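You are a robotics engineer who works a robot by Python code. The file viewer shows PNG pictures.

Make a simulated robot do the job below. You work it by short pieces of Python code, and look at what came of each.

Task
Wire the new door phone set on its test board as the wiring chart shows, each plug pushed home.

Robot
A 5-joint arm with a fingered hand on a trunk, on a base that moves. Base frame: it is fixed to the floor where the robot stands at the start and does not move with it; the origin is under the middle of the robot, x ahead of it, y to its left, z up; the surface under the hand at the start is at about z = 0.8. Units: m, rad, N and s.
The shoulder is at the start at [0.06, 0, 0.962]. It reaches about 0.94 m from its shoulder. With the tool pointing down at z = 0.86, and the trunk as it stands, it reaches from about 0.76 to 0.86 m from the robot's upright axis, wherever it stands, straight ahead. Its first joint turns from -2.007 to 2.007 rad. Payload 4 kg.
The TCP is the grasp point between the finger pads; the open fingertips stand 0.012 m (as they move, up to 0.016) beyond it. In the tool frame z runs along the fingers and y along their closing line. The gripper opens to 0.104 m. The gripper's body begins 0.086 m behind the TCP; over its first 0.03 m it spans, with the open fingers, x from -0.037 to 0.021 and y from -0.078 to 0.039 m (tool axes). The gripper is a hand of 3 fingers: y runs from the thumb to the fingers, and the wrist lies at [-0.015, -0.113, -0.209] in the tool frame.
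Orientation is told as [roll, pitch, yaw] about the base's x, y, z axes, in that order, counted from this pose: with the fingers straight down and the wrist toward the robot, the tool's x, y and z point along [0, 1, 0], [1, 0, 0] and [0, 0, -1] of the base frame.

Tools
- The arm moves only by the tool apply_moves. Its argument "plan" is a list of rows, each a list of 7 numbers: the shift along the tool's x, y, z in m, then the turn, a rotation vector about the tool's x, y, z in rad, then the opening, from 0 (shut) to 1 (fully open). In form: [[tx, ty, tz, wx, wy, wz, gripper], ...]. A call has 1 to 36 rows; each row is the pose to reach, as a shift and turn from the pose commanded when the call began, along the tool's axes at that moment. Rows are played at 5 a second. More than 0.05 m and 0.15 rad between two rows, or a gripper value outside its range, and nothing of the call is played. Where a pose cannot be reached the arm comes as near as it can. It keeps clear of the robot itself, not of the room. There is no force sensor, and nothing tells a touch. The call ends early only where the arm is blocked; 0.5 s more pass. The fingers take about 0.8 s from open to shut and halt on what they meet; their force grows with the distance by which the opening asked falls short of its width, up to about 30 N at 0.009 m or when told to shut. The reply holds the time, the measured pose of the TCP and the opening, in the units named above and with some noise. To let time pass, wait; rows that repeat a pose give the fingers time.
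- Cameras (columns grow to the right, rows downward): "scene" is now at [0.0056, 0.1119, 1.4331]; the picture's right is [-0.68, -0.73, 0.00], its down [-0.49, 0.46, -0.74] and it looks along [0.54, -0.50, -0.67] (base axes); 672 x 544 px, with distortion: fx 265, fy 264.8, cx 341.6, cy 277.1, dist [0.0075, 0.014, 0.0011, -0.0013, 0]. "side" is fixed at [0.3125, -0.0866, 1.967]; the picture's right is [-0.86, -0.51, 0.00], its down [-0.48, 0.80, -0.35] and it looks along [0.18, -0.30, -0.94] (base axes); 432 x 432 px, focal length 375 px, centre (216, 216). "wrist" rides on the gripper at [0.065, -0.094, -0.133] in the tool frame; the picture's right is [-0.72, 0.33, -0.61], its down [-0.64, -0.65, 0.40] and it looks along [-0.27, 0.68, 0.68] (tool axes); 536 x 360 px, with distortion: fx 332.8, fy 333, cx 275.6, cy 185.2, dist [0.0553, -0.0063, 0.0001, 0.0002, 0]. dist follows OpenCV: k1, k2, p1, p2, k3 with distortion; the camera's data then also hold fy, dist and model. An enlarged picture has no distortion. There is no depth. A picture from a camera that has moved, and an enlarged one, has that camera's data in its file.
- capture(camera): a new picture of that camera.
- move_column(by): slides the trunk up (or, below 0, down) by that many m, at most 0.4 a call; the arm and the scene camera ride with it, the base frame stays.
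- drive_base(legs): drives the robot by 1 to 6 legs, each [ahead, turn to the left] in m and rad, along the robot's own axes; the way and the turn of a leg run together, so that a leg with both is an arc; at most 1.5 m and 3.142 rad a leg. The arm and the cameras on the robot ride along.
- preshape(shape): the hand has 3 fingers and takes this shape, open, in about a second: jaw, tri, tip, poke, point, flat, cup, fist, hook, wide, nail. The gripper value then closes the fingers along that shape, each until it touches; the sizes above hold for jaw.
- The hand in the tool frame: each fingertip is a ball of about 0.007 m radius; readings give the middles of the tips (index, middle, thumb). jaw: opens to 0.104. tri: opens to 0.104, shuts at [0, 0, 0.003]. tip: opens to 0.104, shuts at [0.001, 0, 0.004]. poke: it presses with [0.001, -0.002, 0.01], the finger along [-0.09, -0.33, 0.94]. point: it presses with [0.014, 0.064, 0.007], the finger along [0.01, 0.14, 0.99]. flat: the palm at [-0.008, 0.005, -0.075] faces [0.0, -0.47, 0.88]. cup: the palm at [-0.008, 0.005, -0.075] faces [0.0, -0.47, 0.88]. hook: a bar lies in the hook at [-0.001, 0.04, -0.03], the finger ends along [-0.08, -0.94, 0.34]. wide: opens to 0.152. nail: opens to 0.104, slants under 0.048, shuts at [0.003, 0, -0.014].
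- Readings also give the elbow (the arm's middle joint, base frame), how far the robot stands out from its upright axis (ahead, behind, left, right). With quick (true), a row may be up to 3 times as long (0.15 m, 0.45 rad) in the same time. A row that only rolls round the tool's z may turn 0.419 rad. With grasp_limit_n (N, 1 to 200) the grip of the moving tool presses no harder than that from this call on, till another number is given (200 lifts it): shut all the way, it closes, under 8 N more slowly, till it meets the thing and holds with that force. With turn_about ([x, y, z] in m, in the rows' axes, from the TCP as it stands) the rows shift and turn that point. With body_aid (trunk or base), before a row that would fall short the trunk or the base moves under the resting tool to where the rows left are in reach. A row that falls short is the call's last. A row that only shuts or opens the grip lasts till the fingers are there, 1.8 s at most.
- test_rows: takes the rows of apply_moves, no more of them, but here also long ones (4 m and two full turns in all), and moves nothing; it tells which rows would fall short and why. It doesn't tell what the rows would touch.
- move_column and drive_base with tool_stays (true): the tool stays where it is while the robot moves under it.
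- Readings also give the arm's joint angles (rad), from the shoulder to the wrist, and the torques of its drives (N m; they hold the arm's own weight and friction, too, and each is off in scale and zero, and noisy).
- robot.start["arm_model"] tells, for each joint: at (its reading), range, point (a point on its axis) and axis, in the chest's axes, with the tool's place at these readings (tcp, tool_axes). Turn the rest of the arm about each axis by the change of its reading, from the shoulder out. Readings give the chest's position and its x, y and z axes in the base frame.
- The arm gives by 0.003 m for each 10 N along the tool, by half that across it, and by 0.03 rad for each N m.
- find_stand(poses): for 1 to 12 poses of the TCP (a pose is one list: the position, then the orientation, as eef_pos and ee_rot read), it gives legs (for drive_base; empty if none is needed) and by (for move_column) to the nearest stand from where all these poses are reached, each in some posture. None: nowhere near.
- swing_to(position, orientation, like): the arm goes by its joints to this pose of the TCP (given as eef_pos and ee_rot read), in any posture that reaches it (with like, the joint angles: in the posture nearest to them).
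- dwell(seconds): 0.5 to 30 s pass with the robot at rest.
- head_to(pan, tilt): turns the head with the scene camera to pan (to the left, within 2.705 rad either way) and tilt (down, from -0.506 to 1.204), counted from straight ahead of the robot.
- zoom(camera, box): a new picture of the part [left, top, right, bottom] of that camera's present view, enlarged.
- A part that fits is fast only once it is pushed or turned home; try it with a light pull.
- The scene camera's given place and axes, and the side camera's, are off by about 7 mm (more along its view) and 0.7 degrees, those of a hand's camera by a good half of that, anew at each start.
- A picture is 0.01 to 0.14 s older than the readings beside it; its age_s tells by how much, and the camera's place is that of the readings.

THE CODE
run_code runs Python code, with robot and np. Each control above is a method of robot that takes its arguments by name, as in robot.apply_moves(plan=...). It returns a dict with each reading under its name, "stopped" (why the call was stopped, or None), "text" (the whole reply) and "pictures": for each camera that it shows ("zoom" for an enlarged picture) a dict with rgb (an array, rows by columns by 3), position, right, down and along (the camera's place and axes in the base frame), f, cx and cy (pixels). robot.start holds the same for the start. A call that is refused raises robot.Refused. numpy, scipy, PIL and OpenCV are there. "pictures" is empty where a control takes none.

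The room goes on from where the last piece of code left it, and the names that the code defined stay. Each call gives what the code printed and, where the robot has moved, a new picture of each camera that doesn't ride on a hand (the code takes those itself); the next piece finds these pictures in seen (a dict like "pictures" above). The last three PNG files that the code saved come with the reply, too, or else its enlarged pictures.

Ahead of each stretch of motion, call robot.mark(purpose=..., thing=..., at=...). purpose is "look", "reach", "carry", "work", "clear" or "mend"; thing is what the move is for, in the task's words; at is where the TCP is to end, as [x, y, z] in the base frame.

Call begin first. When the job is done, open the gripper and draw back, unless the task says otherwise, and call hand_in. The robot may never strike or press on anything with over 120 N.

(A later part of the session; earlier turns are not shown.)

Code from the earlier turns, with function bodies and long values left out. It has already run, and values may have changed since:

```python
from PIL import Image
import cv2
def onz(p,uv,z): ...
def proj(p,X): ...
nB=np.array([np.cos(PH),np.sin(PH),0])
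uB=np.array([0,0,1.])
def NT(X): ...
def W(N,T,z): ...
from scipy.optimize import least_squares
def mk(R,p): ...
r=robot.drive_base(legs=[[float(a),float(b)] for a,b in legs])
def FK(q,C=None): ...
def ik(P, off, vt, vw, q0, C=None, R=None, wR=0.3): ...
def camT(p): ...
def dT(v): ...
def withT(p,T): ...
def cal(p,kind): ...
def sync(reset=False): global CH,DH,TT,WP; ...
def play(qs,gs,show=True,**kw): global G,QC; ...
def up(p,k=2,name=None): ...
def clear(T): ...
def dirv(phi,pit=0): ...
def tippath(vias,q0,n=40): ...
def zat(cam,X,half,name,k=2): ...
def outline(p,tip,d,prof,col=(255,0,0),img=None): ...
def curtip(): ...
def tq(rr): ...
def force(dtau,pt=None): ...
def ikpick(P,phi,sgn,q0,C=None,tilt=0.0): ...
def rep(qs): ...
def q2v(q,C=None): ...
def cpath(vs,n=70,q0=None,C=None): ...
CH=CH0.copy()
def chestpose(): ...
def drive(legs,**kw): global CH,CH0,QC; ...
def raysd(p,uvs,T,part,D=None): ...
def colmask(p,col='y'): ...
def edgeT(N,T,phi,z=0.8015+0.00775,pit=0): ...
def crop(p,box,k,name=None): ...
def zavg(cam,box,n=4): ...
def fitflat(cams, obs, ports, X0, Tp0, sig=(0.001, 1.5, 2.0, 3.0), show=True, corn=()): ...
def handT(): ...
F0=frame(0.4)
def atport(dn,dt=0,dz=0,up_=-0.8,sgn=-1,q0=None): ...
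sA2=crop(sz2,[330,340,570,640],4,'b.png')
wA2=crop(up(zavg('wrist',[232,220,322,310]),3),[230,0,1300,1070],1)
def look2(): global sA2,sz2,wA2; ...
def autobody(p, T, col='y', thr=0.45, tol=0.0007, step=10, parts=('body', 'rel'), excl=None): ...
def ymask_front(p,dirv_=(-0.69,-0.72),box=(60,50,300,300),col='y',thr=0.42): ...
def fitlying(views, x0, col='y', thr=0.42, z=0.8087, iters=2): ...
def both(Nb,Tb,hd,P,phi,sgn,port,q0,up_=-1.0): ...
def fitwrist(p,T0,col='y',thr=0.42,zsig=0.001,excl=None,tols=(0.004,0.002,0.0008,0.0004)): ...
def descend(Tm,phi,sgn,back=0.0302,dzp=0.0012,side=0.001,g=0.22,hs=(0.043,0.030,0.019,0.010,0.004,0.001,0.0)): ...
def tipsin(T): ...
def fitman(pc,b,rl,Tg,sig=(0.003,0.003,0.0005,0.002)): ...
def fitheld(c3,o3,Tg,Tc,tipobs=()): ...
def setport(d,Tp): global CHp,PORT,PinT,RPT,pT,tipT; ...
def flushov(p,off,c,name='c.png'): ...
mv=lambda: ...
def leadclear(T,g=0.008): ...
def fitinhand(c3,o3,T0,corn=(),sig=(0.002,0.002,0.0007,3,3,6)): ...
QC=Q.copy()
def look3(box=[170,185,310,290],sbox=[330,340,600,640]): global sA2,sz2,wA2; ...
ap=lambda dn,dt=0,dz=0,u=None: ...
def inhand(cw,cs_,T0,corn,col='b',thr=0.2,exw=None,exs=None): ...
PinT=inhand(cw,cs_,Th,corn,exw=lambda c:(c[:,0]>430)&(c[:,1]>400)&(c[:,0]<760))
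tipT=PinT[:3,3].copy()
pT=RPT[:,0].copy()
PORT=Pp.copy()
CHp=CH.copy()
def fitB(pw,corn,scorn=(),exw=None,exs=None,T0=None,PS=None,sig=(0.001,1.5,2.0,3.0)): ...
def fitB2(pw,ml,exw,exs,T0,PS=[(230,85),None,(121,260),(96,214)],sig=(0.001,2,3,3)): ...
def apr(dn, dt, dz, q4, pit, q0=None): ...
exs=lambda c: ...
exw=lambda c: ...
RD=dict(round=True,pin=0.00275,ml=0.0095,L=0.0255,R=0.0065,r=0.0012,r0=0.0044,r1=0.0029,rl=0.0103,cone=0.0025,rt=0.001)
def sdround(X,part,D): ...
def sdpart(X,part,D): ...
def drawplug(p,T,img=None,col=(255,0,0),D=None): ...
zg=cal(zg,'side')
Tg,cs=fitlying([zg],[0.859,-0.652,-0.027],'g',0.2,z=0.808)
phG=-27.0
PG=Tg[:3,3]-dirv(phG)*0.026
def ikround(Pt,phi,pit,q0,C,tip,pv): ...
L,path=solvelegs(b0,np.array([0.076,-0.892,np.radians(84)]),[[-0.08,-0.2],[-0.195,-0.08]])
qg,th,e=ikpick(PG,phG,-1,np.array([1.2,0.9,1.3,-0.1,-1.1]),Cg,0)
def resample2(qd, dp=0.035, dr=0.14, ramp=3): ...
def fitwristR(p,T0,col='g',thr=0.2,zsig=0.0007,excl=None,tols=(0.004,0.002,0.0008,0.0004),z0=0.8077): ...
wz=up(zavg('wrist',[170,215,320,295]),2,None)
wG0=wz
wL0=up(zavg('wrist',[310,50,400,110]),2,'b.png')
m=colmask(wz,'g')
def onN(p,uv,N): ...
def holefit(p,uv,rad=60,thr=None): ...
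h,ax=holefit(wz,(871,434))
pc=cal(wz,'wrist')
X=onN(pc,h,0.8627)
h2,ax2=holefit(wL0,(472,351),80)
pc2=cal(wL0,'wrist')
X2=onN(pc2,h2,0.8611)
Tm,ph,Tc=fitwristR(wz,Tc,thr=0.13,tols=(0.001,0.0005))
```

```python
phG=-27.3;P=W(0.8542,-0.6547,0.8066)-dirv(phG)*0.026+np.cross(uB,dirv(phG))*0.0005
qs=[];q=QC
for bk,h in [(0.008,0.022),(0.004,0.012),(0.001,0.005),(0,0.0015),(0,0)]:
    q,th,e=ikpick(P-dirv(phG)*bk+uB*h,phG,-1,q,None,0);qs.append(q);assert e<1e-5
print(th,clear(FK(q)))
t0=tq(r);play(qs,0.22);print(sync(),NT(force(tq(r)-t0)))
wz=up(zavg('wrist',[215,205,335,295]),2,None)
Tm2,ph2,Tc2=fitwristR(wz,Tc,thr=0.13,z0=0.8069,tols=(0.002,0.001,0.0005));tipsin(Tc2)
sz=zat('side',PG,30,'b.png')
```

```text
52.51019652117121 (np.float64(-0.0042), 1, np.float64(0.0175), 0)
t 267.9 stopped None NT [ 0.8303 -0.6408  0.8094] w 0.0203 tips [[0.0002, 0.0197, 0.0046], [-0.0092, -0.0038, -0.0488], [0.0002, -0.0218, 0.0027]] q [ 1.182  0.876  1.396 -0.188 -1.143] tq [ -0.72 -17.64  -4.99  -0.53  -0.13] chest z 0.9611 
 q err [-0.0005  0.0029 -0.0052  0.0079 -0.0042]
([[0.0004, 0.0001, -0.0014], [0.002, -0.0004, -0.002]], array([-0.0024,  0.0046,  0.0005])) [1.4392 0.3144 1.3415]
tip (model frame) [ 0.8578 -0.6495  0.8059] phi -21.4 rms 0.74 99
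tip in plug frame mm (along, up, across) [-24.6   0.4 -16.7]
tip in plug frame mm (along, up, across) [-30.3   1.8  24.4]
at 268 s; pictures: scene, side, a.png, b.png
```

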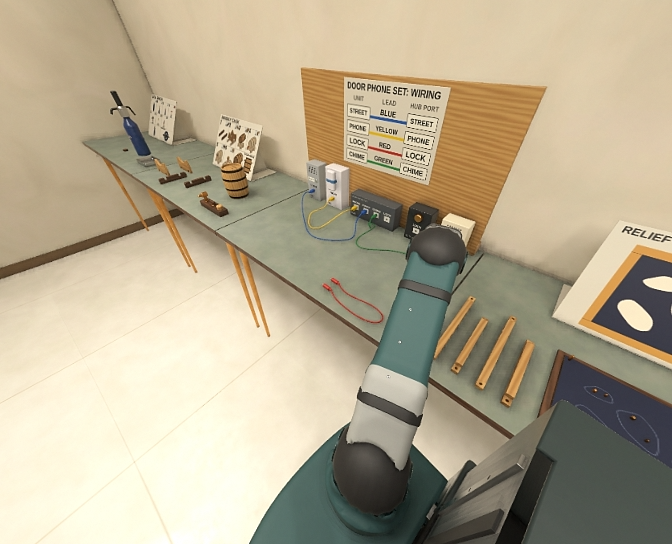

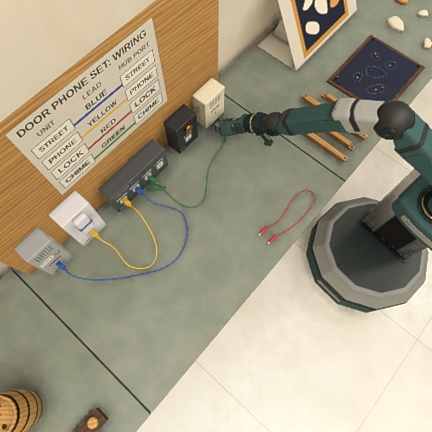

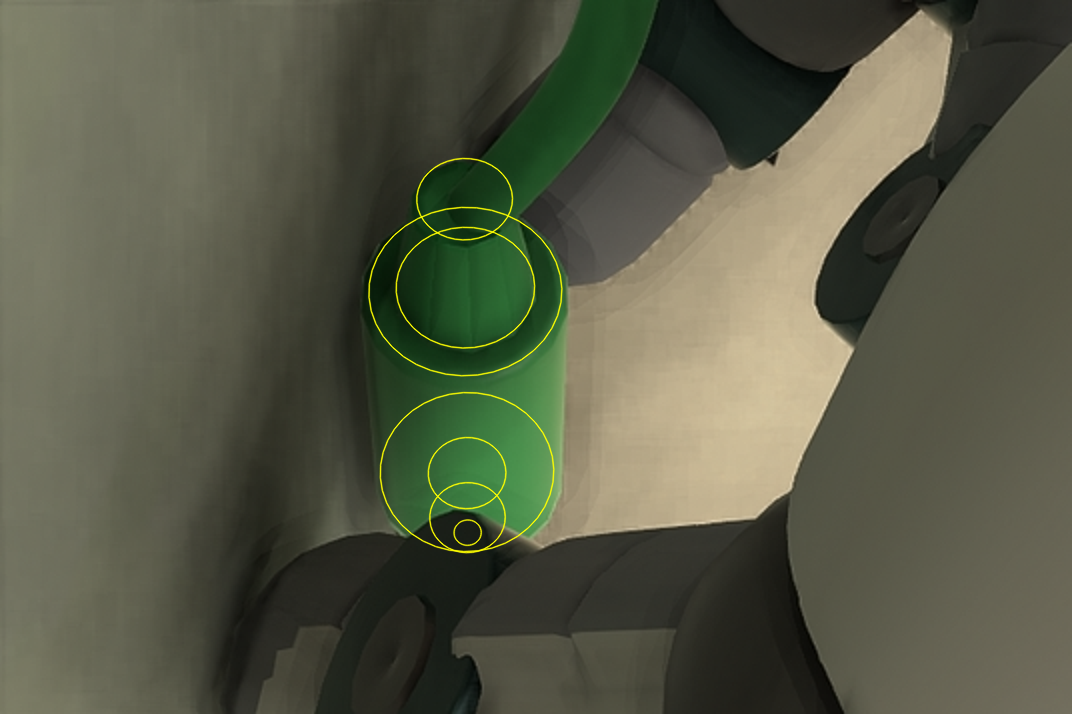

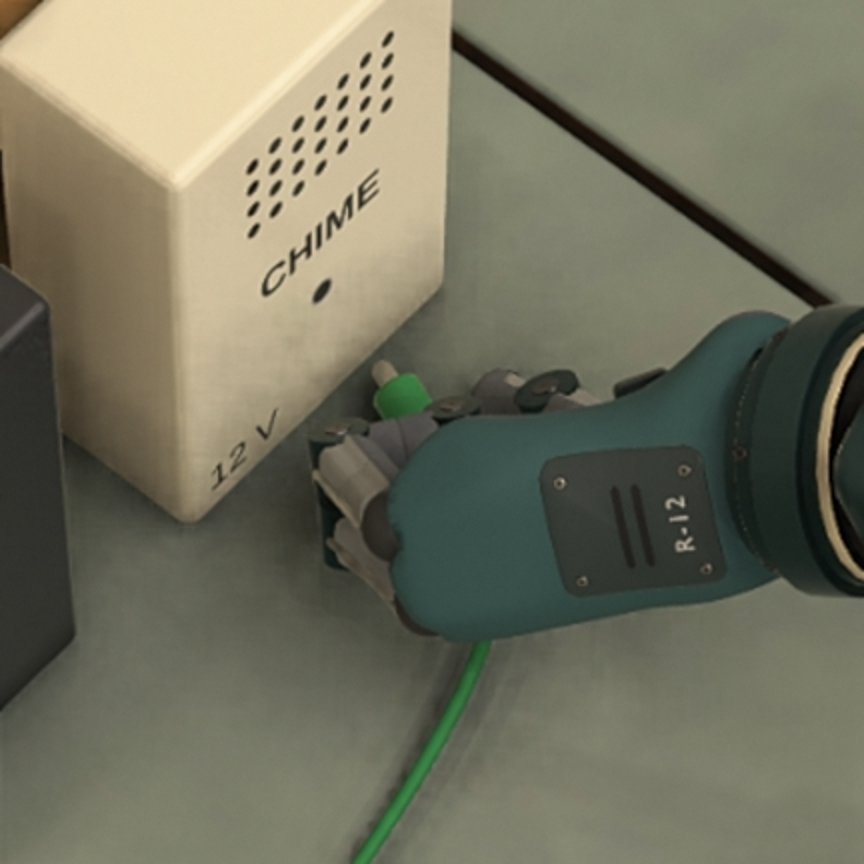

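```python
wG1=wz
def contour(p,col,thr,step=8):
    m=(cv2.GaussianBlur(colmask(p,col),(0,0),1.2)>thr).astype(np.uint8);cs,_=cv2.findContours(m,cv2.RETR_EXTERNAL,cv2.CHAIN_APPROX_NONE)
    return np.concatenate([c[::step,0] for c in cs if len(c)>40])+0.5
c1=cal(wG1,'wrist');c0=cal(wG0,'wrist');c2=zg
u1=contour(wG1,'g',0.09);u1=u1[((u1[:,1]>150)&(u1[:,0]<445)&(u1[:,1]<525)&((u1[:,1]<500)|(u1[:,0]<398)))|((u1[:,0]>530)&(u1[:,1]>222)&(u1[:,1]<535))]
u0=contour(wG0,'g',0.09);u0=u0[((u0[:,1]>150)&(u0[:,0]<225))|(u0[:,1]>200)]
u2=autobody(zg,Tg,'g',0.17,0.001,6)
def un(x):
    D=dict(RD);D['R']=x[4];D['L']=x[5];D['r']=x[6];D['r1']=x[7]
    return edgeT(x[0],x[1],x[2]*1000,x[3]),D,[c1,withT(c0,mk(np.eye(3),x[8:11])@camT(c0)),withT(c2,mk(np.eye(3),x[11:14])@camT(c2))]
def f(x):
    T,D,cs=un(x)
    return np.r_[raysd(cs[0],u1,T,'all',D)/1.5e-4,raysd(cs[1],u0,T,'all',D)/1.5e-4,raysd(cs[2],u2,T,'all',D)/4e-4,x[8:11]/0.0005,x[11:14]/0.003,(x[6]-0.0012)/0.0004,(x[7]-0.0029)/0.0003,(x[3]-0.8067)/0.001]
s=least_squares(f,np.r_[0.8548,-0.6548,-0.027,0.8065,0.0066,0.0255,0.0012,0.0029,np.zeros(6)],x_scale=0.001,loss='soft_l1');print(s.x.round(4),np.sqrt(np.mean(s.fun**2)))
T,D,cs=un(s.x);tipsin(T)
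Image.fromarray(drawplug(cs[0],T,D=D)).save('a.png');Image.fromarray(drawplug(cs[1],T,D=D)).save('b.png')
```

```text
[ 0.7086 -0.6534  0.0145  0.8562  0.0039  0.0322  0.0012  0.0196  0.0044  0.     -0.0289 -0.1346 -0.0546 -0.0628] 5.875939900047428
tip in plug frame mm (along, up, across) [135.1 -49.2   5.4]
tip in plug frame mm (along, up, across) [106.3 -47.9  35.3]
at 268 s; pictures: a.png, b.png
```

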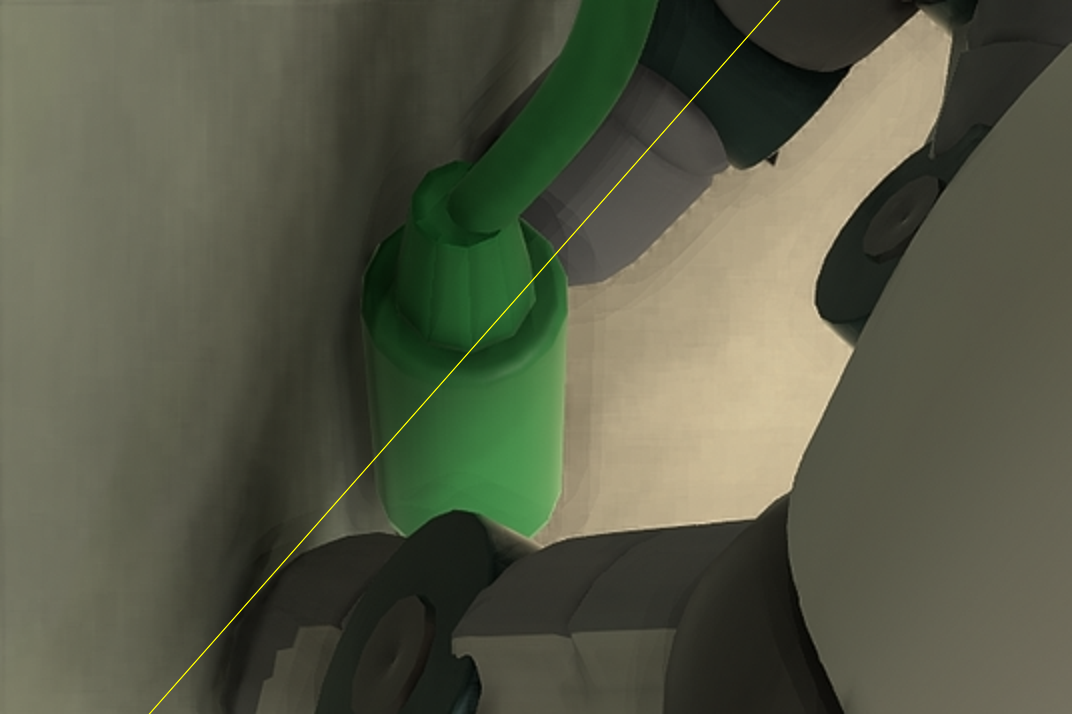

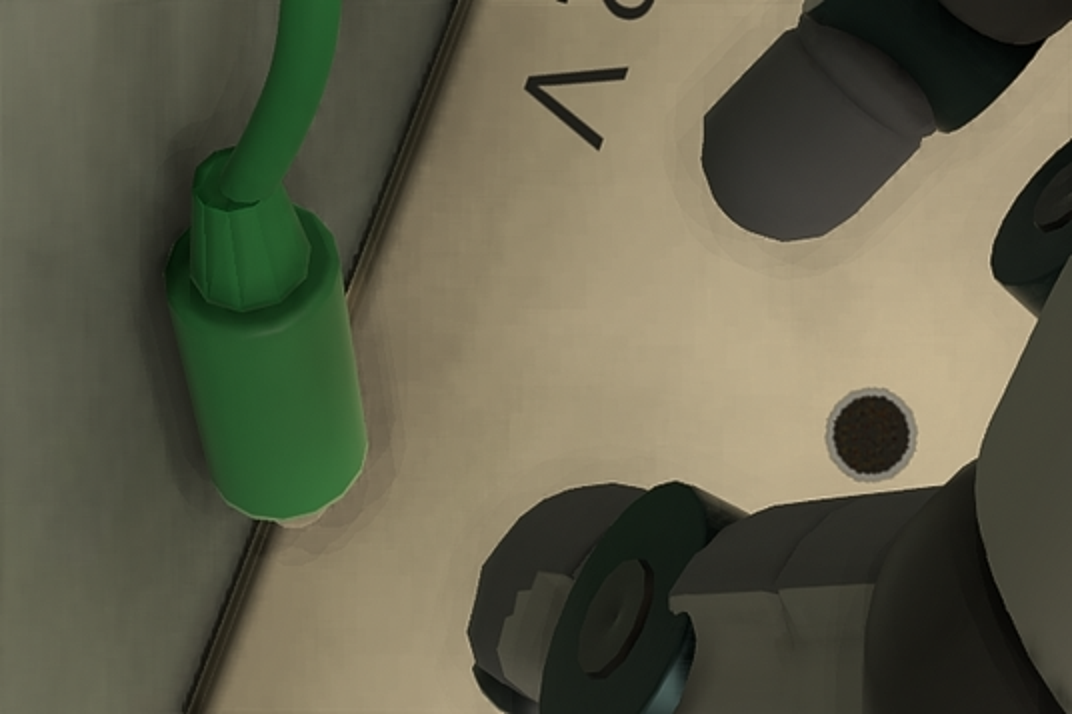

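```python
u1=np.array([(361,300),(362,275),(378,247),(363,330),(370,420),(378,495),(390,525),(545,237),(562,262),(568,290),(566,380),(562,490),(553,518),(412,205),(425,176),(455,161),(407,224),(521,220)],float)
u0=np.array([(164,275),(172,245),(186,230),(170,305),(190,400),(208,482),(225,506),(255,519),(290,518),(325,507),(355,480),(367,450),(362,405),(350,320),(338,245),(325,221),(305,209),(192,195),(197,168),(215,152),(190,222),(283,183)],float)
u2=u2[::3]
s=least_squares(f,np.r_[0.8548,-0.6548,-0.027,0.8065,0.0066,0.0255,0.0012,0.0029,np.zeros(6)],x_scale=0.001,loss='soft_l1');print(s.x.round(4),np.sqrt(np.mean(s.fun**2)))
T,D,cs=un(s.x);tipsin(T)
Image.fromarray(drawplug(cs[0],T,D=D)).save('a.png');Image.fromarray(drawplug(cs[1],T,D=D)).save('b.png');Image.fromarray(drawplug(cs[2],T,D=D)).save('c.png')
```

```text
[ 0.85   -0.653  -0.026   0.8079  0.0064  0.026   0.0008  0.0028  0.0003  0.0014  0.0004 -0.0062 -0.0005 -0.0001] 1.649371622616068
tip in plug frame mm (along, up, across) [-20.6  -1.  -21.3]
tip in plug frame mm (along, up, across) [-23.1   0.3  20.1]
at 268 s; pictures: a.png, b.png, c.png
```

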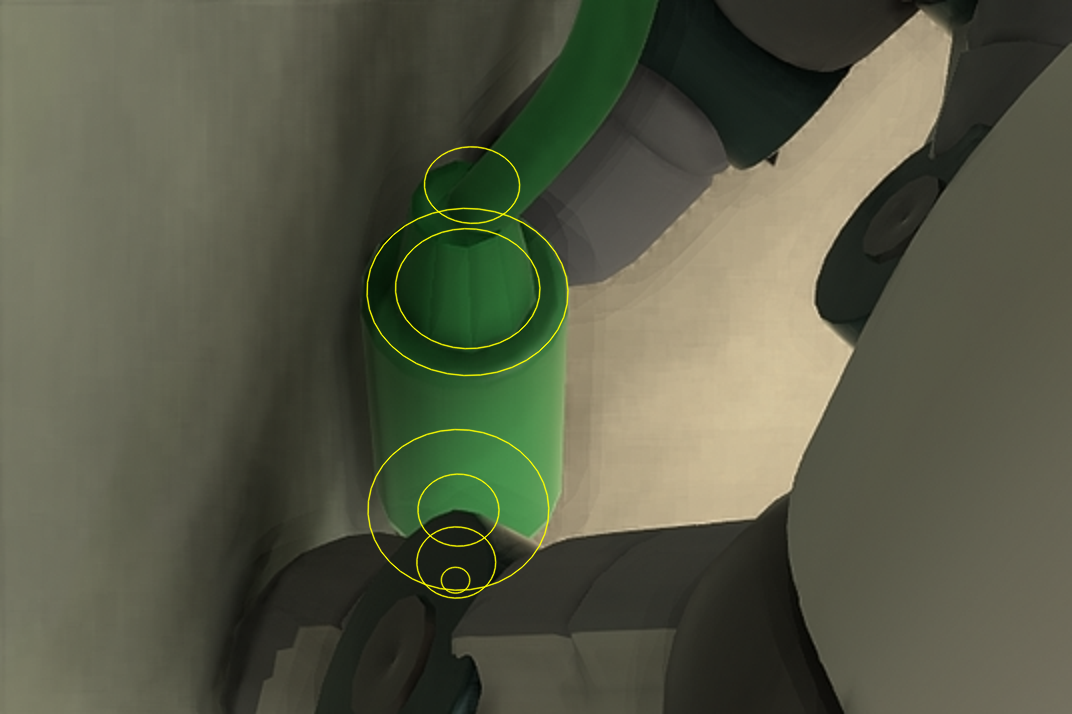

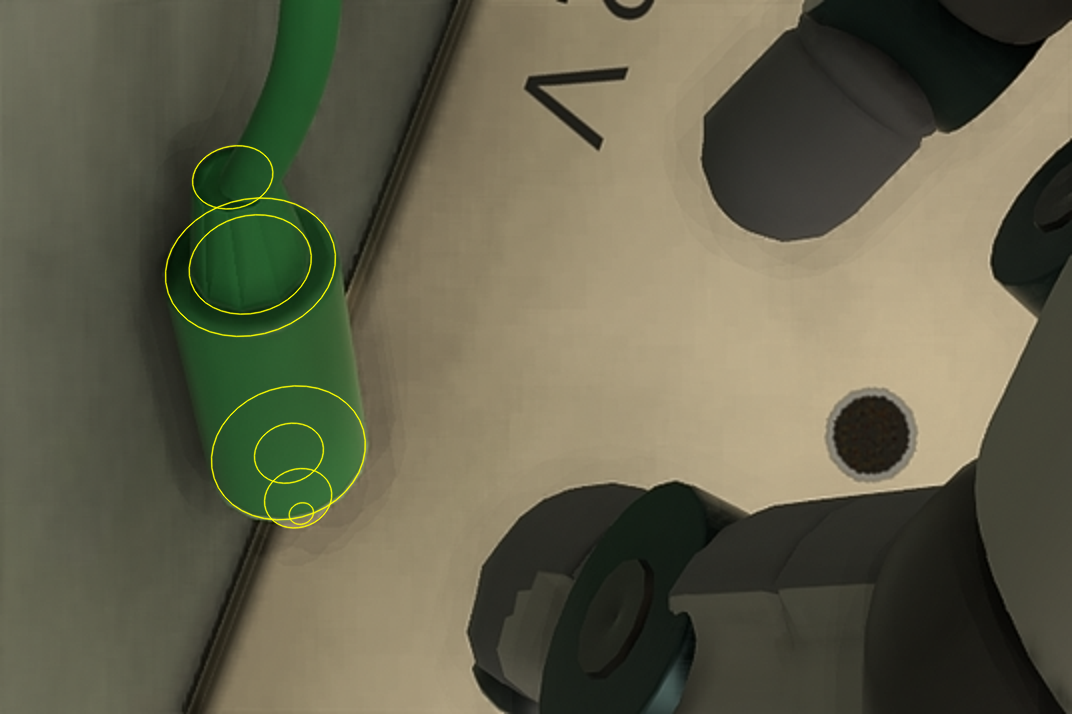

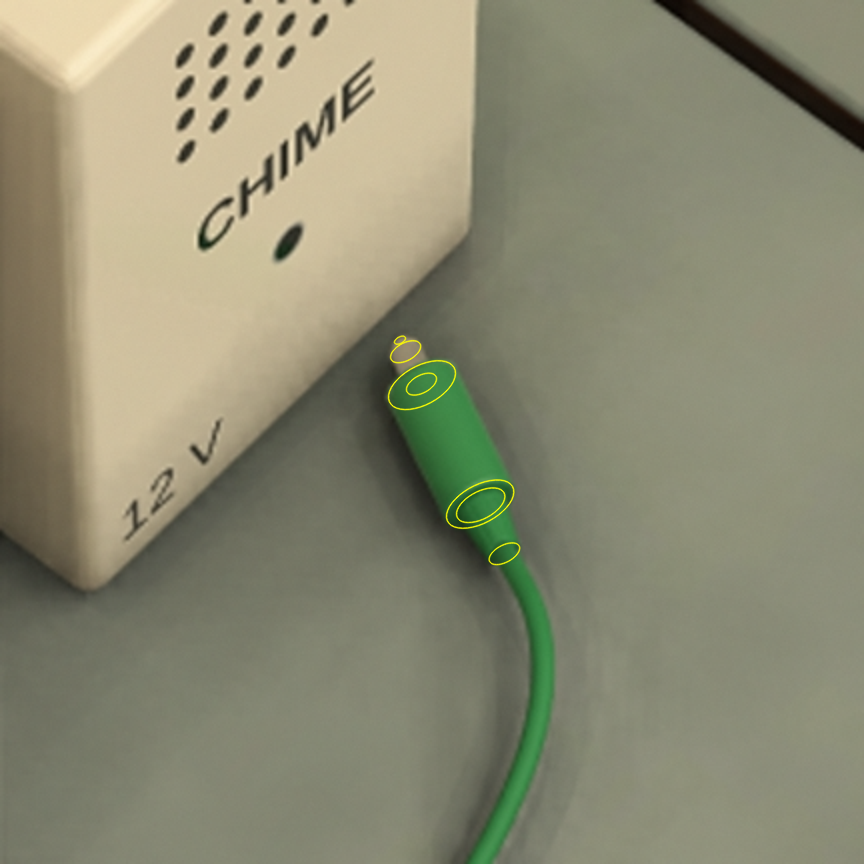

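```python
sz=zat('side',W(0.84,-0.64,0.81),20,None);cs2=cal(sz,'side')
Image.fromarray(np.hstack([drawplug(zg,Tg)[250:650,250:650],drawplug(cs2,Tg)[250:650,250:650]])).resize((1600,800),Image.BICUBIC).save('b.png')
def f1(x):
    T=edgeT(x[0],x[1],x[2]*1000,x[3],x[4]*1000);return np.r_[raysd(c1,u1,T,'all')/1.5e-4,(x[3]-0.8067)/0.001,x[4]/0.001,(x[:2]-[0.8548,-0.6545])/0.002]
s=least_squares(f1,[0.8548,-0.6548,-0.025,0.8065,0],x_scale=0.001);print(s.x.round(4),s.fun.round(1));T=edgeT(s.x[0],s.x[1],s.x[2]*1000,s.x[3],s.x[4]*1000);tipsin(T);Image.fromarray(drawplug(c1,T)).save('a.png')
```

```text
[ 0.8531 -0.65   -0.0212  0.8076  0.0004] [-0.1  1.2  0.8 -0.2 -0.  -0.4  0.5  0.8  0.5 -0.5 -0.5  0.   0.9 -0.1 -0.6 -0.8 -0.1  0.4  0.9  0.4 -0.9  2.3]
tip in plug frame mm (along, up, across) [-20.6  -0.6 -19. ]
tip in plug frame mm (along, up, across) [-26.5   0.8  22.1]
at 268 s; pictures: b.png, a.png
```

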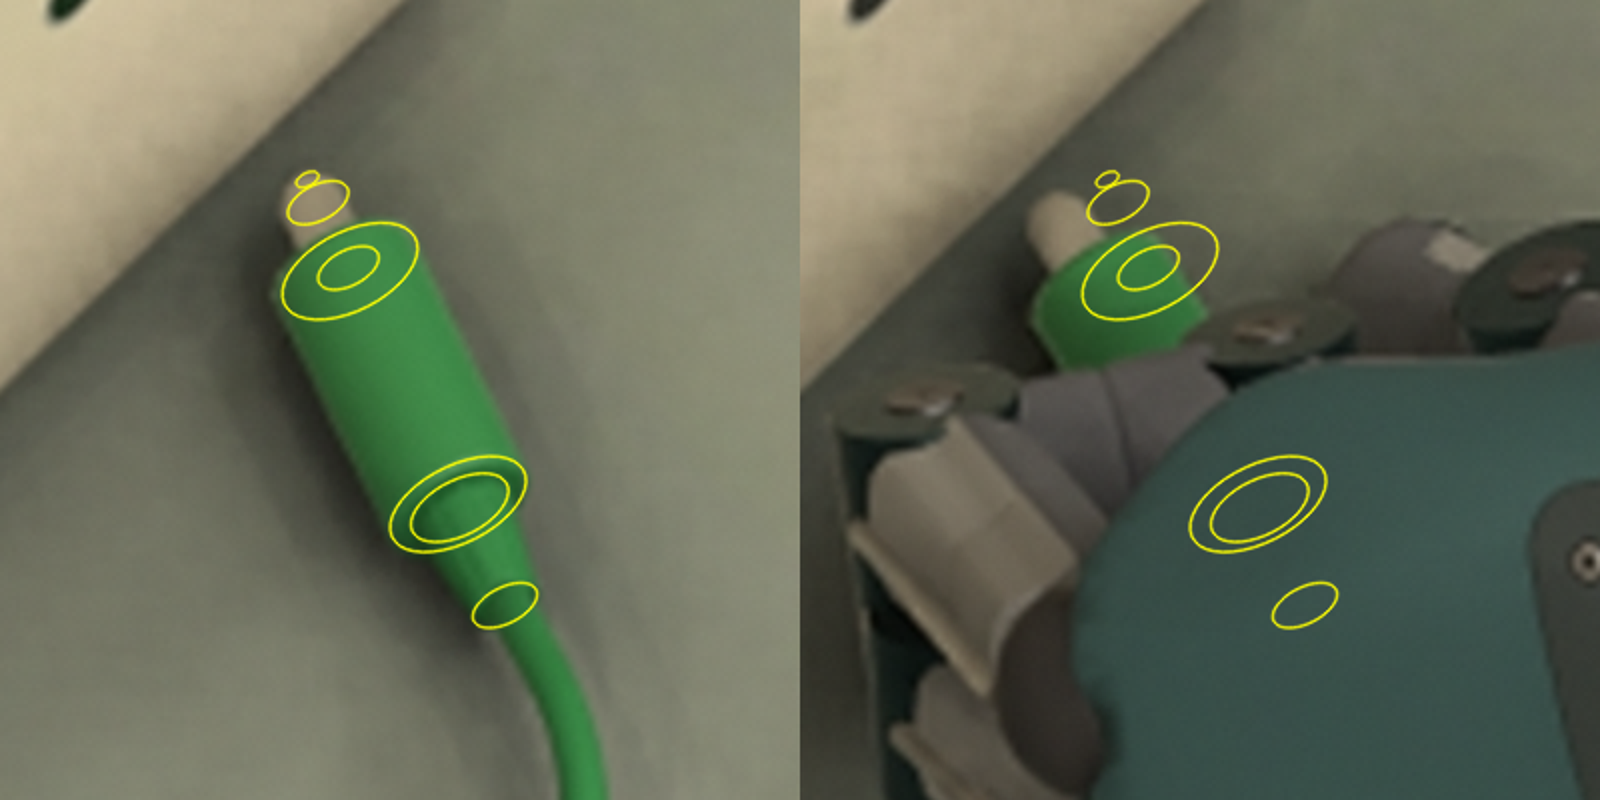

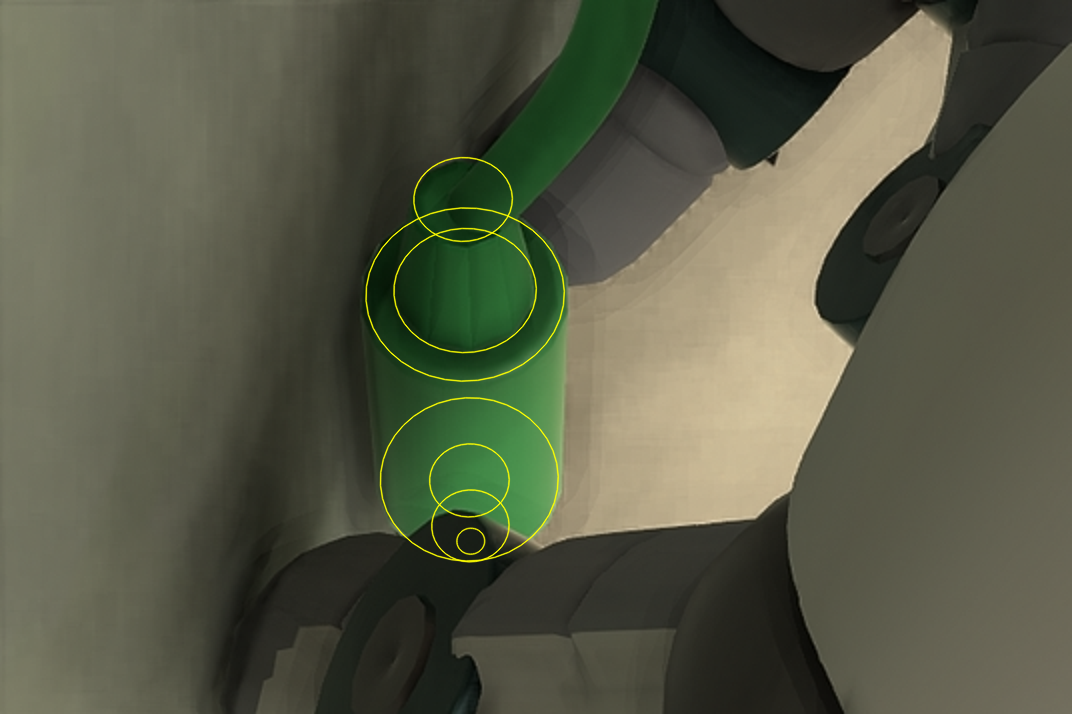

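```python
P=P-dirv(phG)*0.001+np.cross(uB,dirv(phG))*0.0007+uB*0.0003
q1=ikpick(P,phG,-1,QC,None,0)[0]
play([q1]*6,[0.18,0.13,0.08,0.02,0,0],grasp_limit_n=8);print(sync())
wz=up(zavg('wrist',[215,205,335,295]),2,'a.png')
sz=zat('side',W(0.84,-0.64,0.81),20,'b.png')
```

```text
t 269.4 stopped None NT [ 0.8277 -0.6399  0.8106] w 0.0142 tips [[0.0014, 0.0117, 0.0029], [-0.0077, -0.0032, -0.0545], [-0.0003, -0.0115, 0.0018]] q [ 1.18   0.874  1.4   -0.188 -1.141] tq [ -0.03 -18.1   -5.73  -0.59  -0.22] chest z 0.961 
 q err [-0.001   0.0025 -0.0016  0.004  -0.0052]
([[-0.0001, -0.0, 0.0003], [0.0002, -0.0001, -0.001]], array([-0.0048,  0.0021,  0.0007]))
at 269 s; pictures: scene, side, a.png, b.png
```

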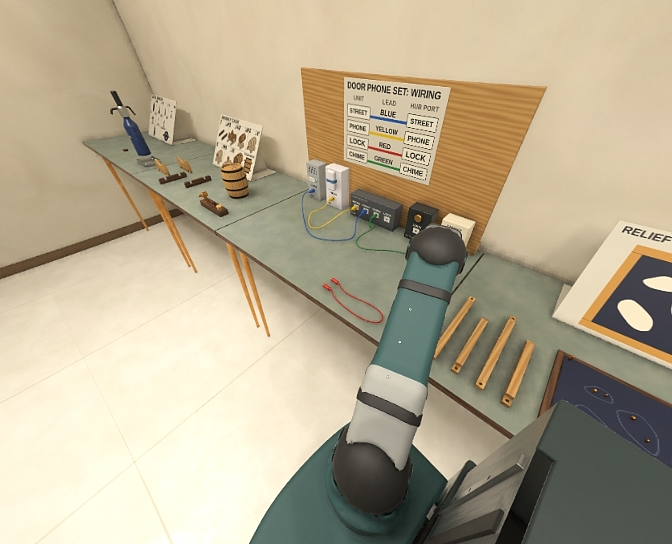

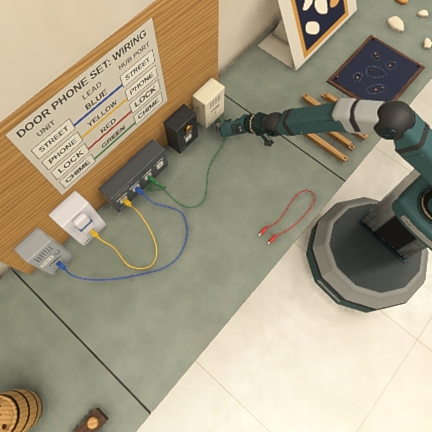

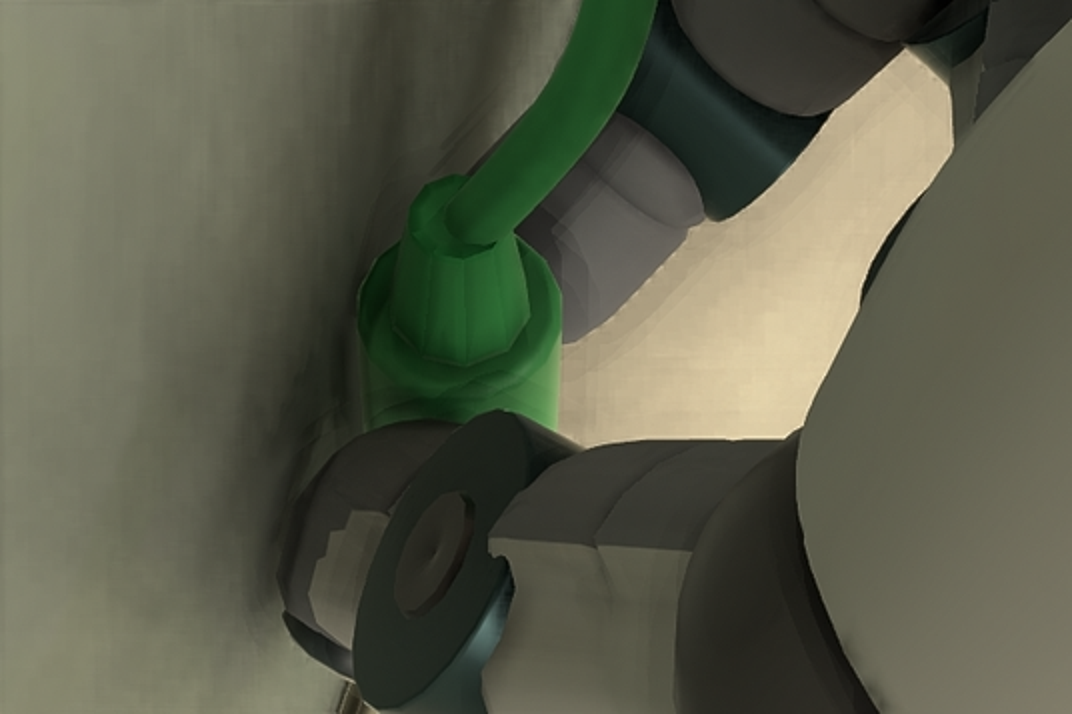

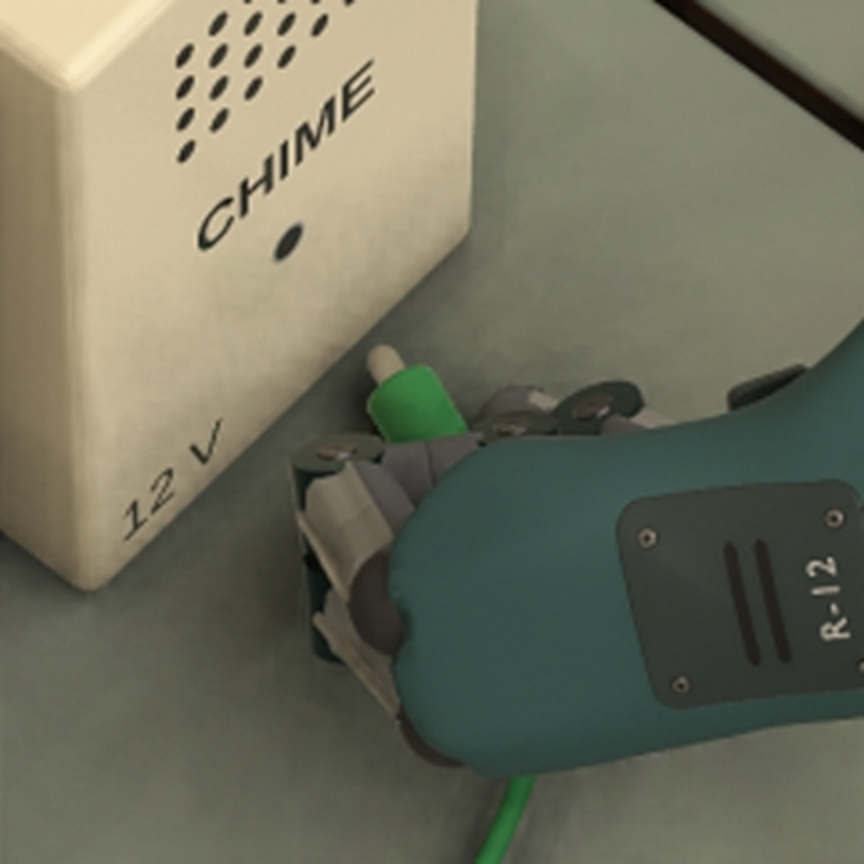

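```python
def circres(p,uv,T,x,rad):
    uv=np.atleast_2d(np.array(uv,float));C=np.linalg.inv(T)@camT(p);d=np.c_[(uv[:,0]-p['cx'])/p['f'],(uv[:,1]-p['cy'])/p['f'],np.ones(len(uv))]@C[:3,:3].T;d/=np.linalg.norm(d,axis=1)[:,None];o=C[:3,3]
    X=o+d*((x-o[0])/d[:,0])[:,None];rho=np.hypot(X[:,1],X[:,2]);n=np.c_[np.zeros(len(X)),X[:,1:]/rho[:,None]]
    g=np.hypot(1,(n*d).sum(1)/d[:,0]);return (rho-rad)/g
def fitround(cams,obs,T0,holes=(),X0=None,sig=(0.002,0.001,3.0),circ=(),pinch=True,osig=0.003):
    # cams: (picture, group); obs: (cam, part, uvs, sigma); holes: (cam, uv); circ: (cam, uvs, x, radius, sigma)
    ng=max(g for _,g in cams);X0=np.zeros(3) if X0 is None else X0
    mid=(handT()@np.r_[(np.array(r['fingertips'][0])+np.array(r['fingertips'][2]))/2,1])
    def un(x):
        cs=[c if g==0 else withT(c,camT(c)@dT(np.r_[x[6+2*g:8+2*g],0,0,0,0])) for c,g in cams]
        return x[:3],T0@mk(np.eye(3),[-0.026,0,0])@dT(np.r_[x[3:6],0,x[6:8]])@mk(np.eye(3),[0.026,0,0]),cs
    def f(x):
        c,T,cs=un(x);e=[raysd(cs[i],u,T,pt)/sg for i,pt,u,sg in obs]+[circres(cs[i],u,T,xx,rr)/sg for i,u,xx,rr,sg in circ]
        for i,uv,sg in holes: e.append((proj(cs[i],c)-uv)*np.linalg.norm(c-cs[i]['position'])/cs[i]['f']/sg)
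        if pinch: e.append((np.linalg.inv(T)@mid)[1:3]/0.0012)
        return np.concatenate(e+[[x[3]/sig[0]],x[4:6]/sig[1],x[6:8]/np.radians(sig[2]),x[8:]/osig,NT(c-X0)/[0.0012,0.003,0.002]])
    s=least_squares(f,np.r_[X0,np.zeros(5+2*ng)],x_scale=0.001);c,T,cs=un(s.x);cov=np.linalg.inv(s.jac.T@s.jac)
    g=lambda x:F0.T@(un(x)[0]-un(x)[1][:3,3]);J=np.array([(g(s.x+1e-6*v)-g(s.x))/1e-6 for v in np.eye(len(s.x))]).T;d=g(s.x);v=NT(T[:3,0])
    print('rms',np.sqrt(np.mean(s.fun**2)).round(2),'max',np.abs(s.fun).max().round(1),np.abs(s.fun).argmax(),'shift',(s.x[3:6]*1000).round(1),np.degrees(s.x[6:8]).round(1),'cam off',(s.x[8:]*1000).round(1),'tip',NT(T[:3,3]),'phi,pitch(up+)',np.degrees([np.arctan2(v[1],v[0]),np.arcsin(v[2])]).round(1),'+-',np.degrees(np.sqrt(np.diag(cov)[6:8])).round(1))
    if len(holes): print('port',NT(c),'port-tip mm',(d*1000).round(2),'+-',(1000*np.sqrt(np.diag(J@cov@J.T))).round(2))
    for cam,nm in zip(cs,('a.png','b.png','c.png')):
        img=drawplug(cam,T)
        if len(holes): img=outline(cam,c,F0[:,0],[(0,0.00335)],(255,0,255),img)
        Image.fromarray(img).save(nm)
    tipsin(T);return d,T,c
cw=cal(wz,'wrist');cs_=cal(sz,'side');XE=-0.0453;XB=-0.035
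obs=[(0,'all',[(358,315),(360,288),(374,262),(360,350),(363,420),(543,256),(559,283),(563,310),(561,370),(559,420),(409,218),(414,197),(430,181),(455,174),(401,242),(514,234)],1.5e-4),
(1,'pin',[(367,360),(380,345),(395,351),(403,365),(374,377)],3e-4),(1,'body',[(367,403),(372,395),(420,364),(432,370),(450,400),(466,428),(375,422),(385,438)],3e-4)]
circ=[(0,[(411,238),(432,254),(470,257),(495,245)],XE,0.0029,2e-4),(0,[(392,320),(420,355),(460,366),(500,355),(529,320)],XB,0.0044,2e-4)]
d,Tp,c=fitround([(cw,0),(cs_,1)],obs,T,circ=circ,sig=(0.003,0.002,5))
```

```text
rms 0.57 max 1.6 45 shift [ 0.7  1.5 -0.5] [ 0.3 -0.3] cam off [4.9 0.5] tip [ 0.854  -0.6497  0.809 ] phi,pitch(up+) [-21.    0.1] +- [0.5 0.3]
tip in plug frame mm (along, up, across) [-25.6   0.  -11.2]
tip in plug frame mm (along, up, across) [-27.9   2.2  11.9]
at 269 s; pictures: a.png, b.png
```

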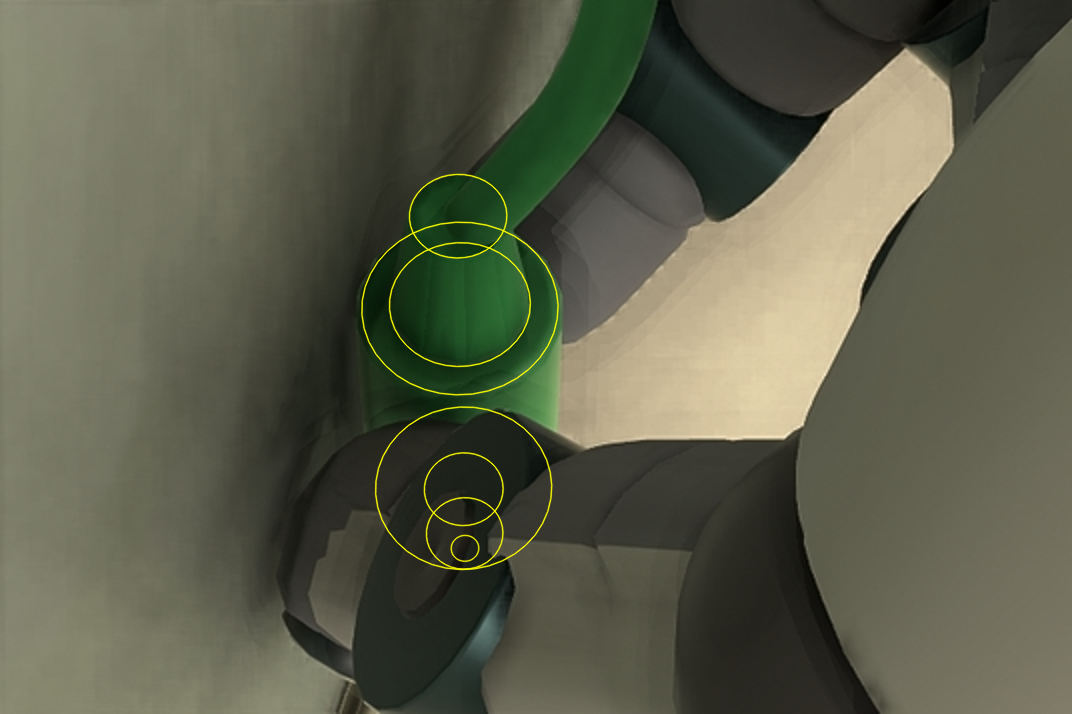

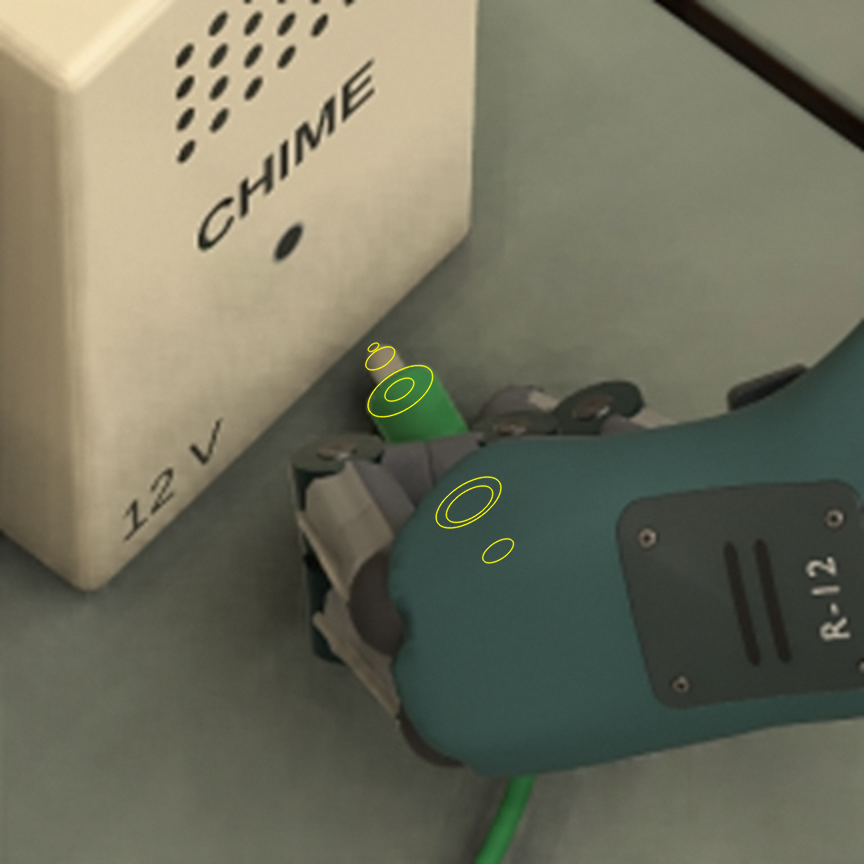

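```python
def setround(Tp,d=None):
    global PinT,tipT,pT,PORT,CHp
    PinT=np.linalg.inv(handT())@Tp;tipT=PinT[:3,3].copy();pT=FK(QC)[:3,:3].T@Tp[:3,0]
    if d is not None: PORT=(FK(QC)@np.r_[tipT,1])[:3]+F0@d;CHp=CH.copy()
def ar(dn,dt=0,dz=0,phi=0.4,pit=0,q0=None):
    q,e=ik(PORT+F0@np.array([dn,dt,dz]),tipT,pT,dirv(phi,pit),QC if q0 is None else q0,CHp);assert np.abs(e).max()<1e-4,e;return q
setround(Tp);Pp=X.copy();PORT=X.copy();CHp=CH.copy();print(tipT,pT)
CW=np.linalg.inv(handT())@camT(cw)
for o in [(-0.002,0,0),(-0.012,0,0),(-0.02,0,0),(-0.03,0,0),(-0.015,-0.005,-0.012),(-0.012,-0.012,-0.012),(-0.012,-0.015,-0.005),(-0.012,-0.008,-0.018),(-0.015,0.008,0)]:
    q=ar(*o);print(o,q.round(2),proj(withT(cw,FK(q)@CW),Pp).round(0),clear(FK(q)))
```

```text
[-0.0148  0.0034  0.024 ] [-0.6091  0.1105  0.7853]
(-0.002, 0, 0) [ 1.16  0.86  1.2   0.27 -1.71] [465. 560.] (np.float64(0.0344), 0, np.float64(0.0178), 0)
(-0.012, 0, 0) [ 1.15  0.83  1.26  0.24 -1.7 ] [467. 617.] (np.float64(0.0345), 0, np.float64(0.0278), 0)
(-0.02, 0, 0) [ 1.15  0.8   1.3   0.22 -1.7 ] [468. 660.] (np.float64(0.0345), 0, np.float64(0.0358), 0)
(-0.03, 0, 0) [ 1.15  0.77  1.36  0.2  -1.69] [469. 709.] (np.float64(0.0345), 0, np.float64(0.0458), 0)
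(-0.015, -0.005, -0.012) [ 1.16  0.83  1.29  0.21 -1.71] [620. 708.] (np.float64(0.0224), 0, np.float64(0.0307), 0)
(-0.012, -0.012, -0.012) [ 1.17  0.83  1.28  0.22 -1.73] [690. 636.] (np.float64(0.0223), 0, np.float64(0.0277), 0)
(-0.012, -0.015, -0.005) [ 1.17  0.82  1.28  0.23 -1.73] [658. 546.] (np.float64(0.0293), 0, np.float64(0.0277), 0)
(-0.012, -0.008, -0.018) [ 1.16  0.85  1.28  0.21 -1.72] [705. 728.] (np.float64(0.0164), 0, np.float64(0.0277), 0)
(-0.015, 0.008, 0) [ 1.14  0.82  1.26  0.24 -1.69] [387. 701.] (np.float64(0.0346), 0, np.float64(0.0308), 0)
at 269 s; pictures: none, as the robot has not moved
```

```python
a=NT(curtip()[0]);ph0=curtip()[1];b=NT(Pp)
qd,em=tippath([(a[0]-0.0003,a[1],a[2]+0.003,ph0,0),(a[0]-0.003,a[1]+0.003,a[2]+0.014,ph0+2,0),(b[0]-0.013,b[1]-0.005,b[2]-0.008,-5,0),(b[0]-0.010,b[1],b[2],0.4,0)],QC,80);print(em)
qs=[qd[2]]+resample2(qd[2:],0.012,0.09);rep(qs)
robot.mark(purpose='carry',thing='green plug to the CHIME unit',at=[float(x) for x in FK(qs[-1])[:3,3]])
play(qs,0);print(sync());TQ0=tq(r)
def lookG(wbox=[205,190,355,290]):
    global wA2,sA2
    wA2=up(zavg('wrist',wbox),2,'a.png');sA2=crop(zat('side',Pp-0.012*nB,36,None),[340,340,540,540],5,'b.png')
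lookG()
```

```text
5.385015994422378e-11
11 rows; min table -0.0022 min board 0.0182
[[0.828, -0.64, 0.811], [0.824, -0.637, 0.828], [0.822, -0.635, 0.839], [0.824, -0.632, 0.851], [0.824, -0.632, 0.853]]
t 272.1 stopped None NT [ 0.8246 -0.6318  0.852 ] w 0.0126 tips [[0.0007, 0.0121, 0.0036], [-0.0077, -0.0032, -0.0545], [-0.0003, -0.0115, 0.0018]] q [ 1.154  0.834  1.244  0.255 -1.705] tq [  0.45 -18.95  -6.57  -0.58  -0.33] chest z 0.961 
 q err [-0.0007  0.0022 -0.0034  0.0067  0.0006]
([[0.0005, 0.0, -0.0015], [0.0008, -0.0003, -0.0021]], array([ 0.0009,  0.0048, -0.0024]))
at 272 s; pictures: scene, side, a.png, b.png
```

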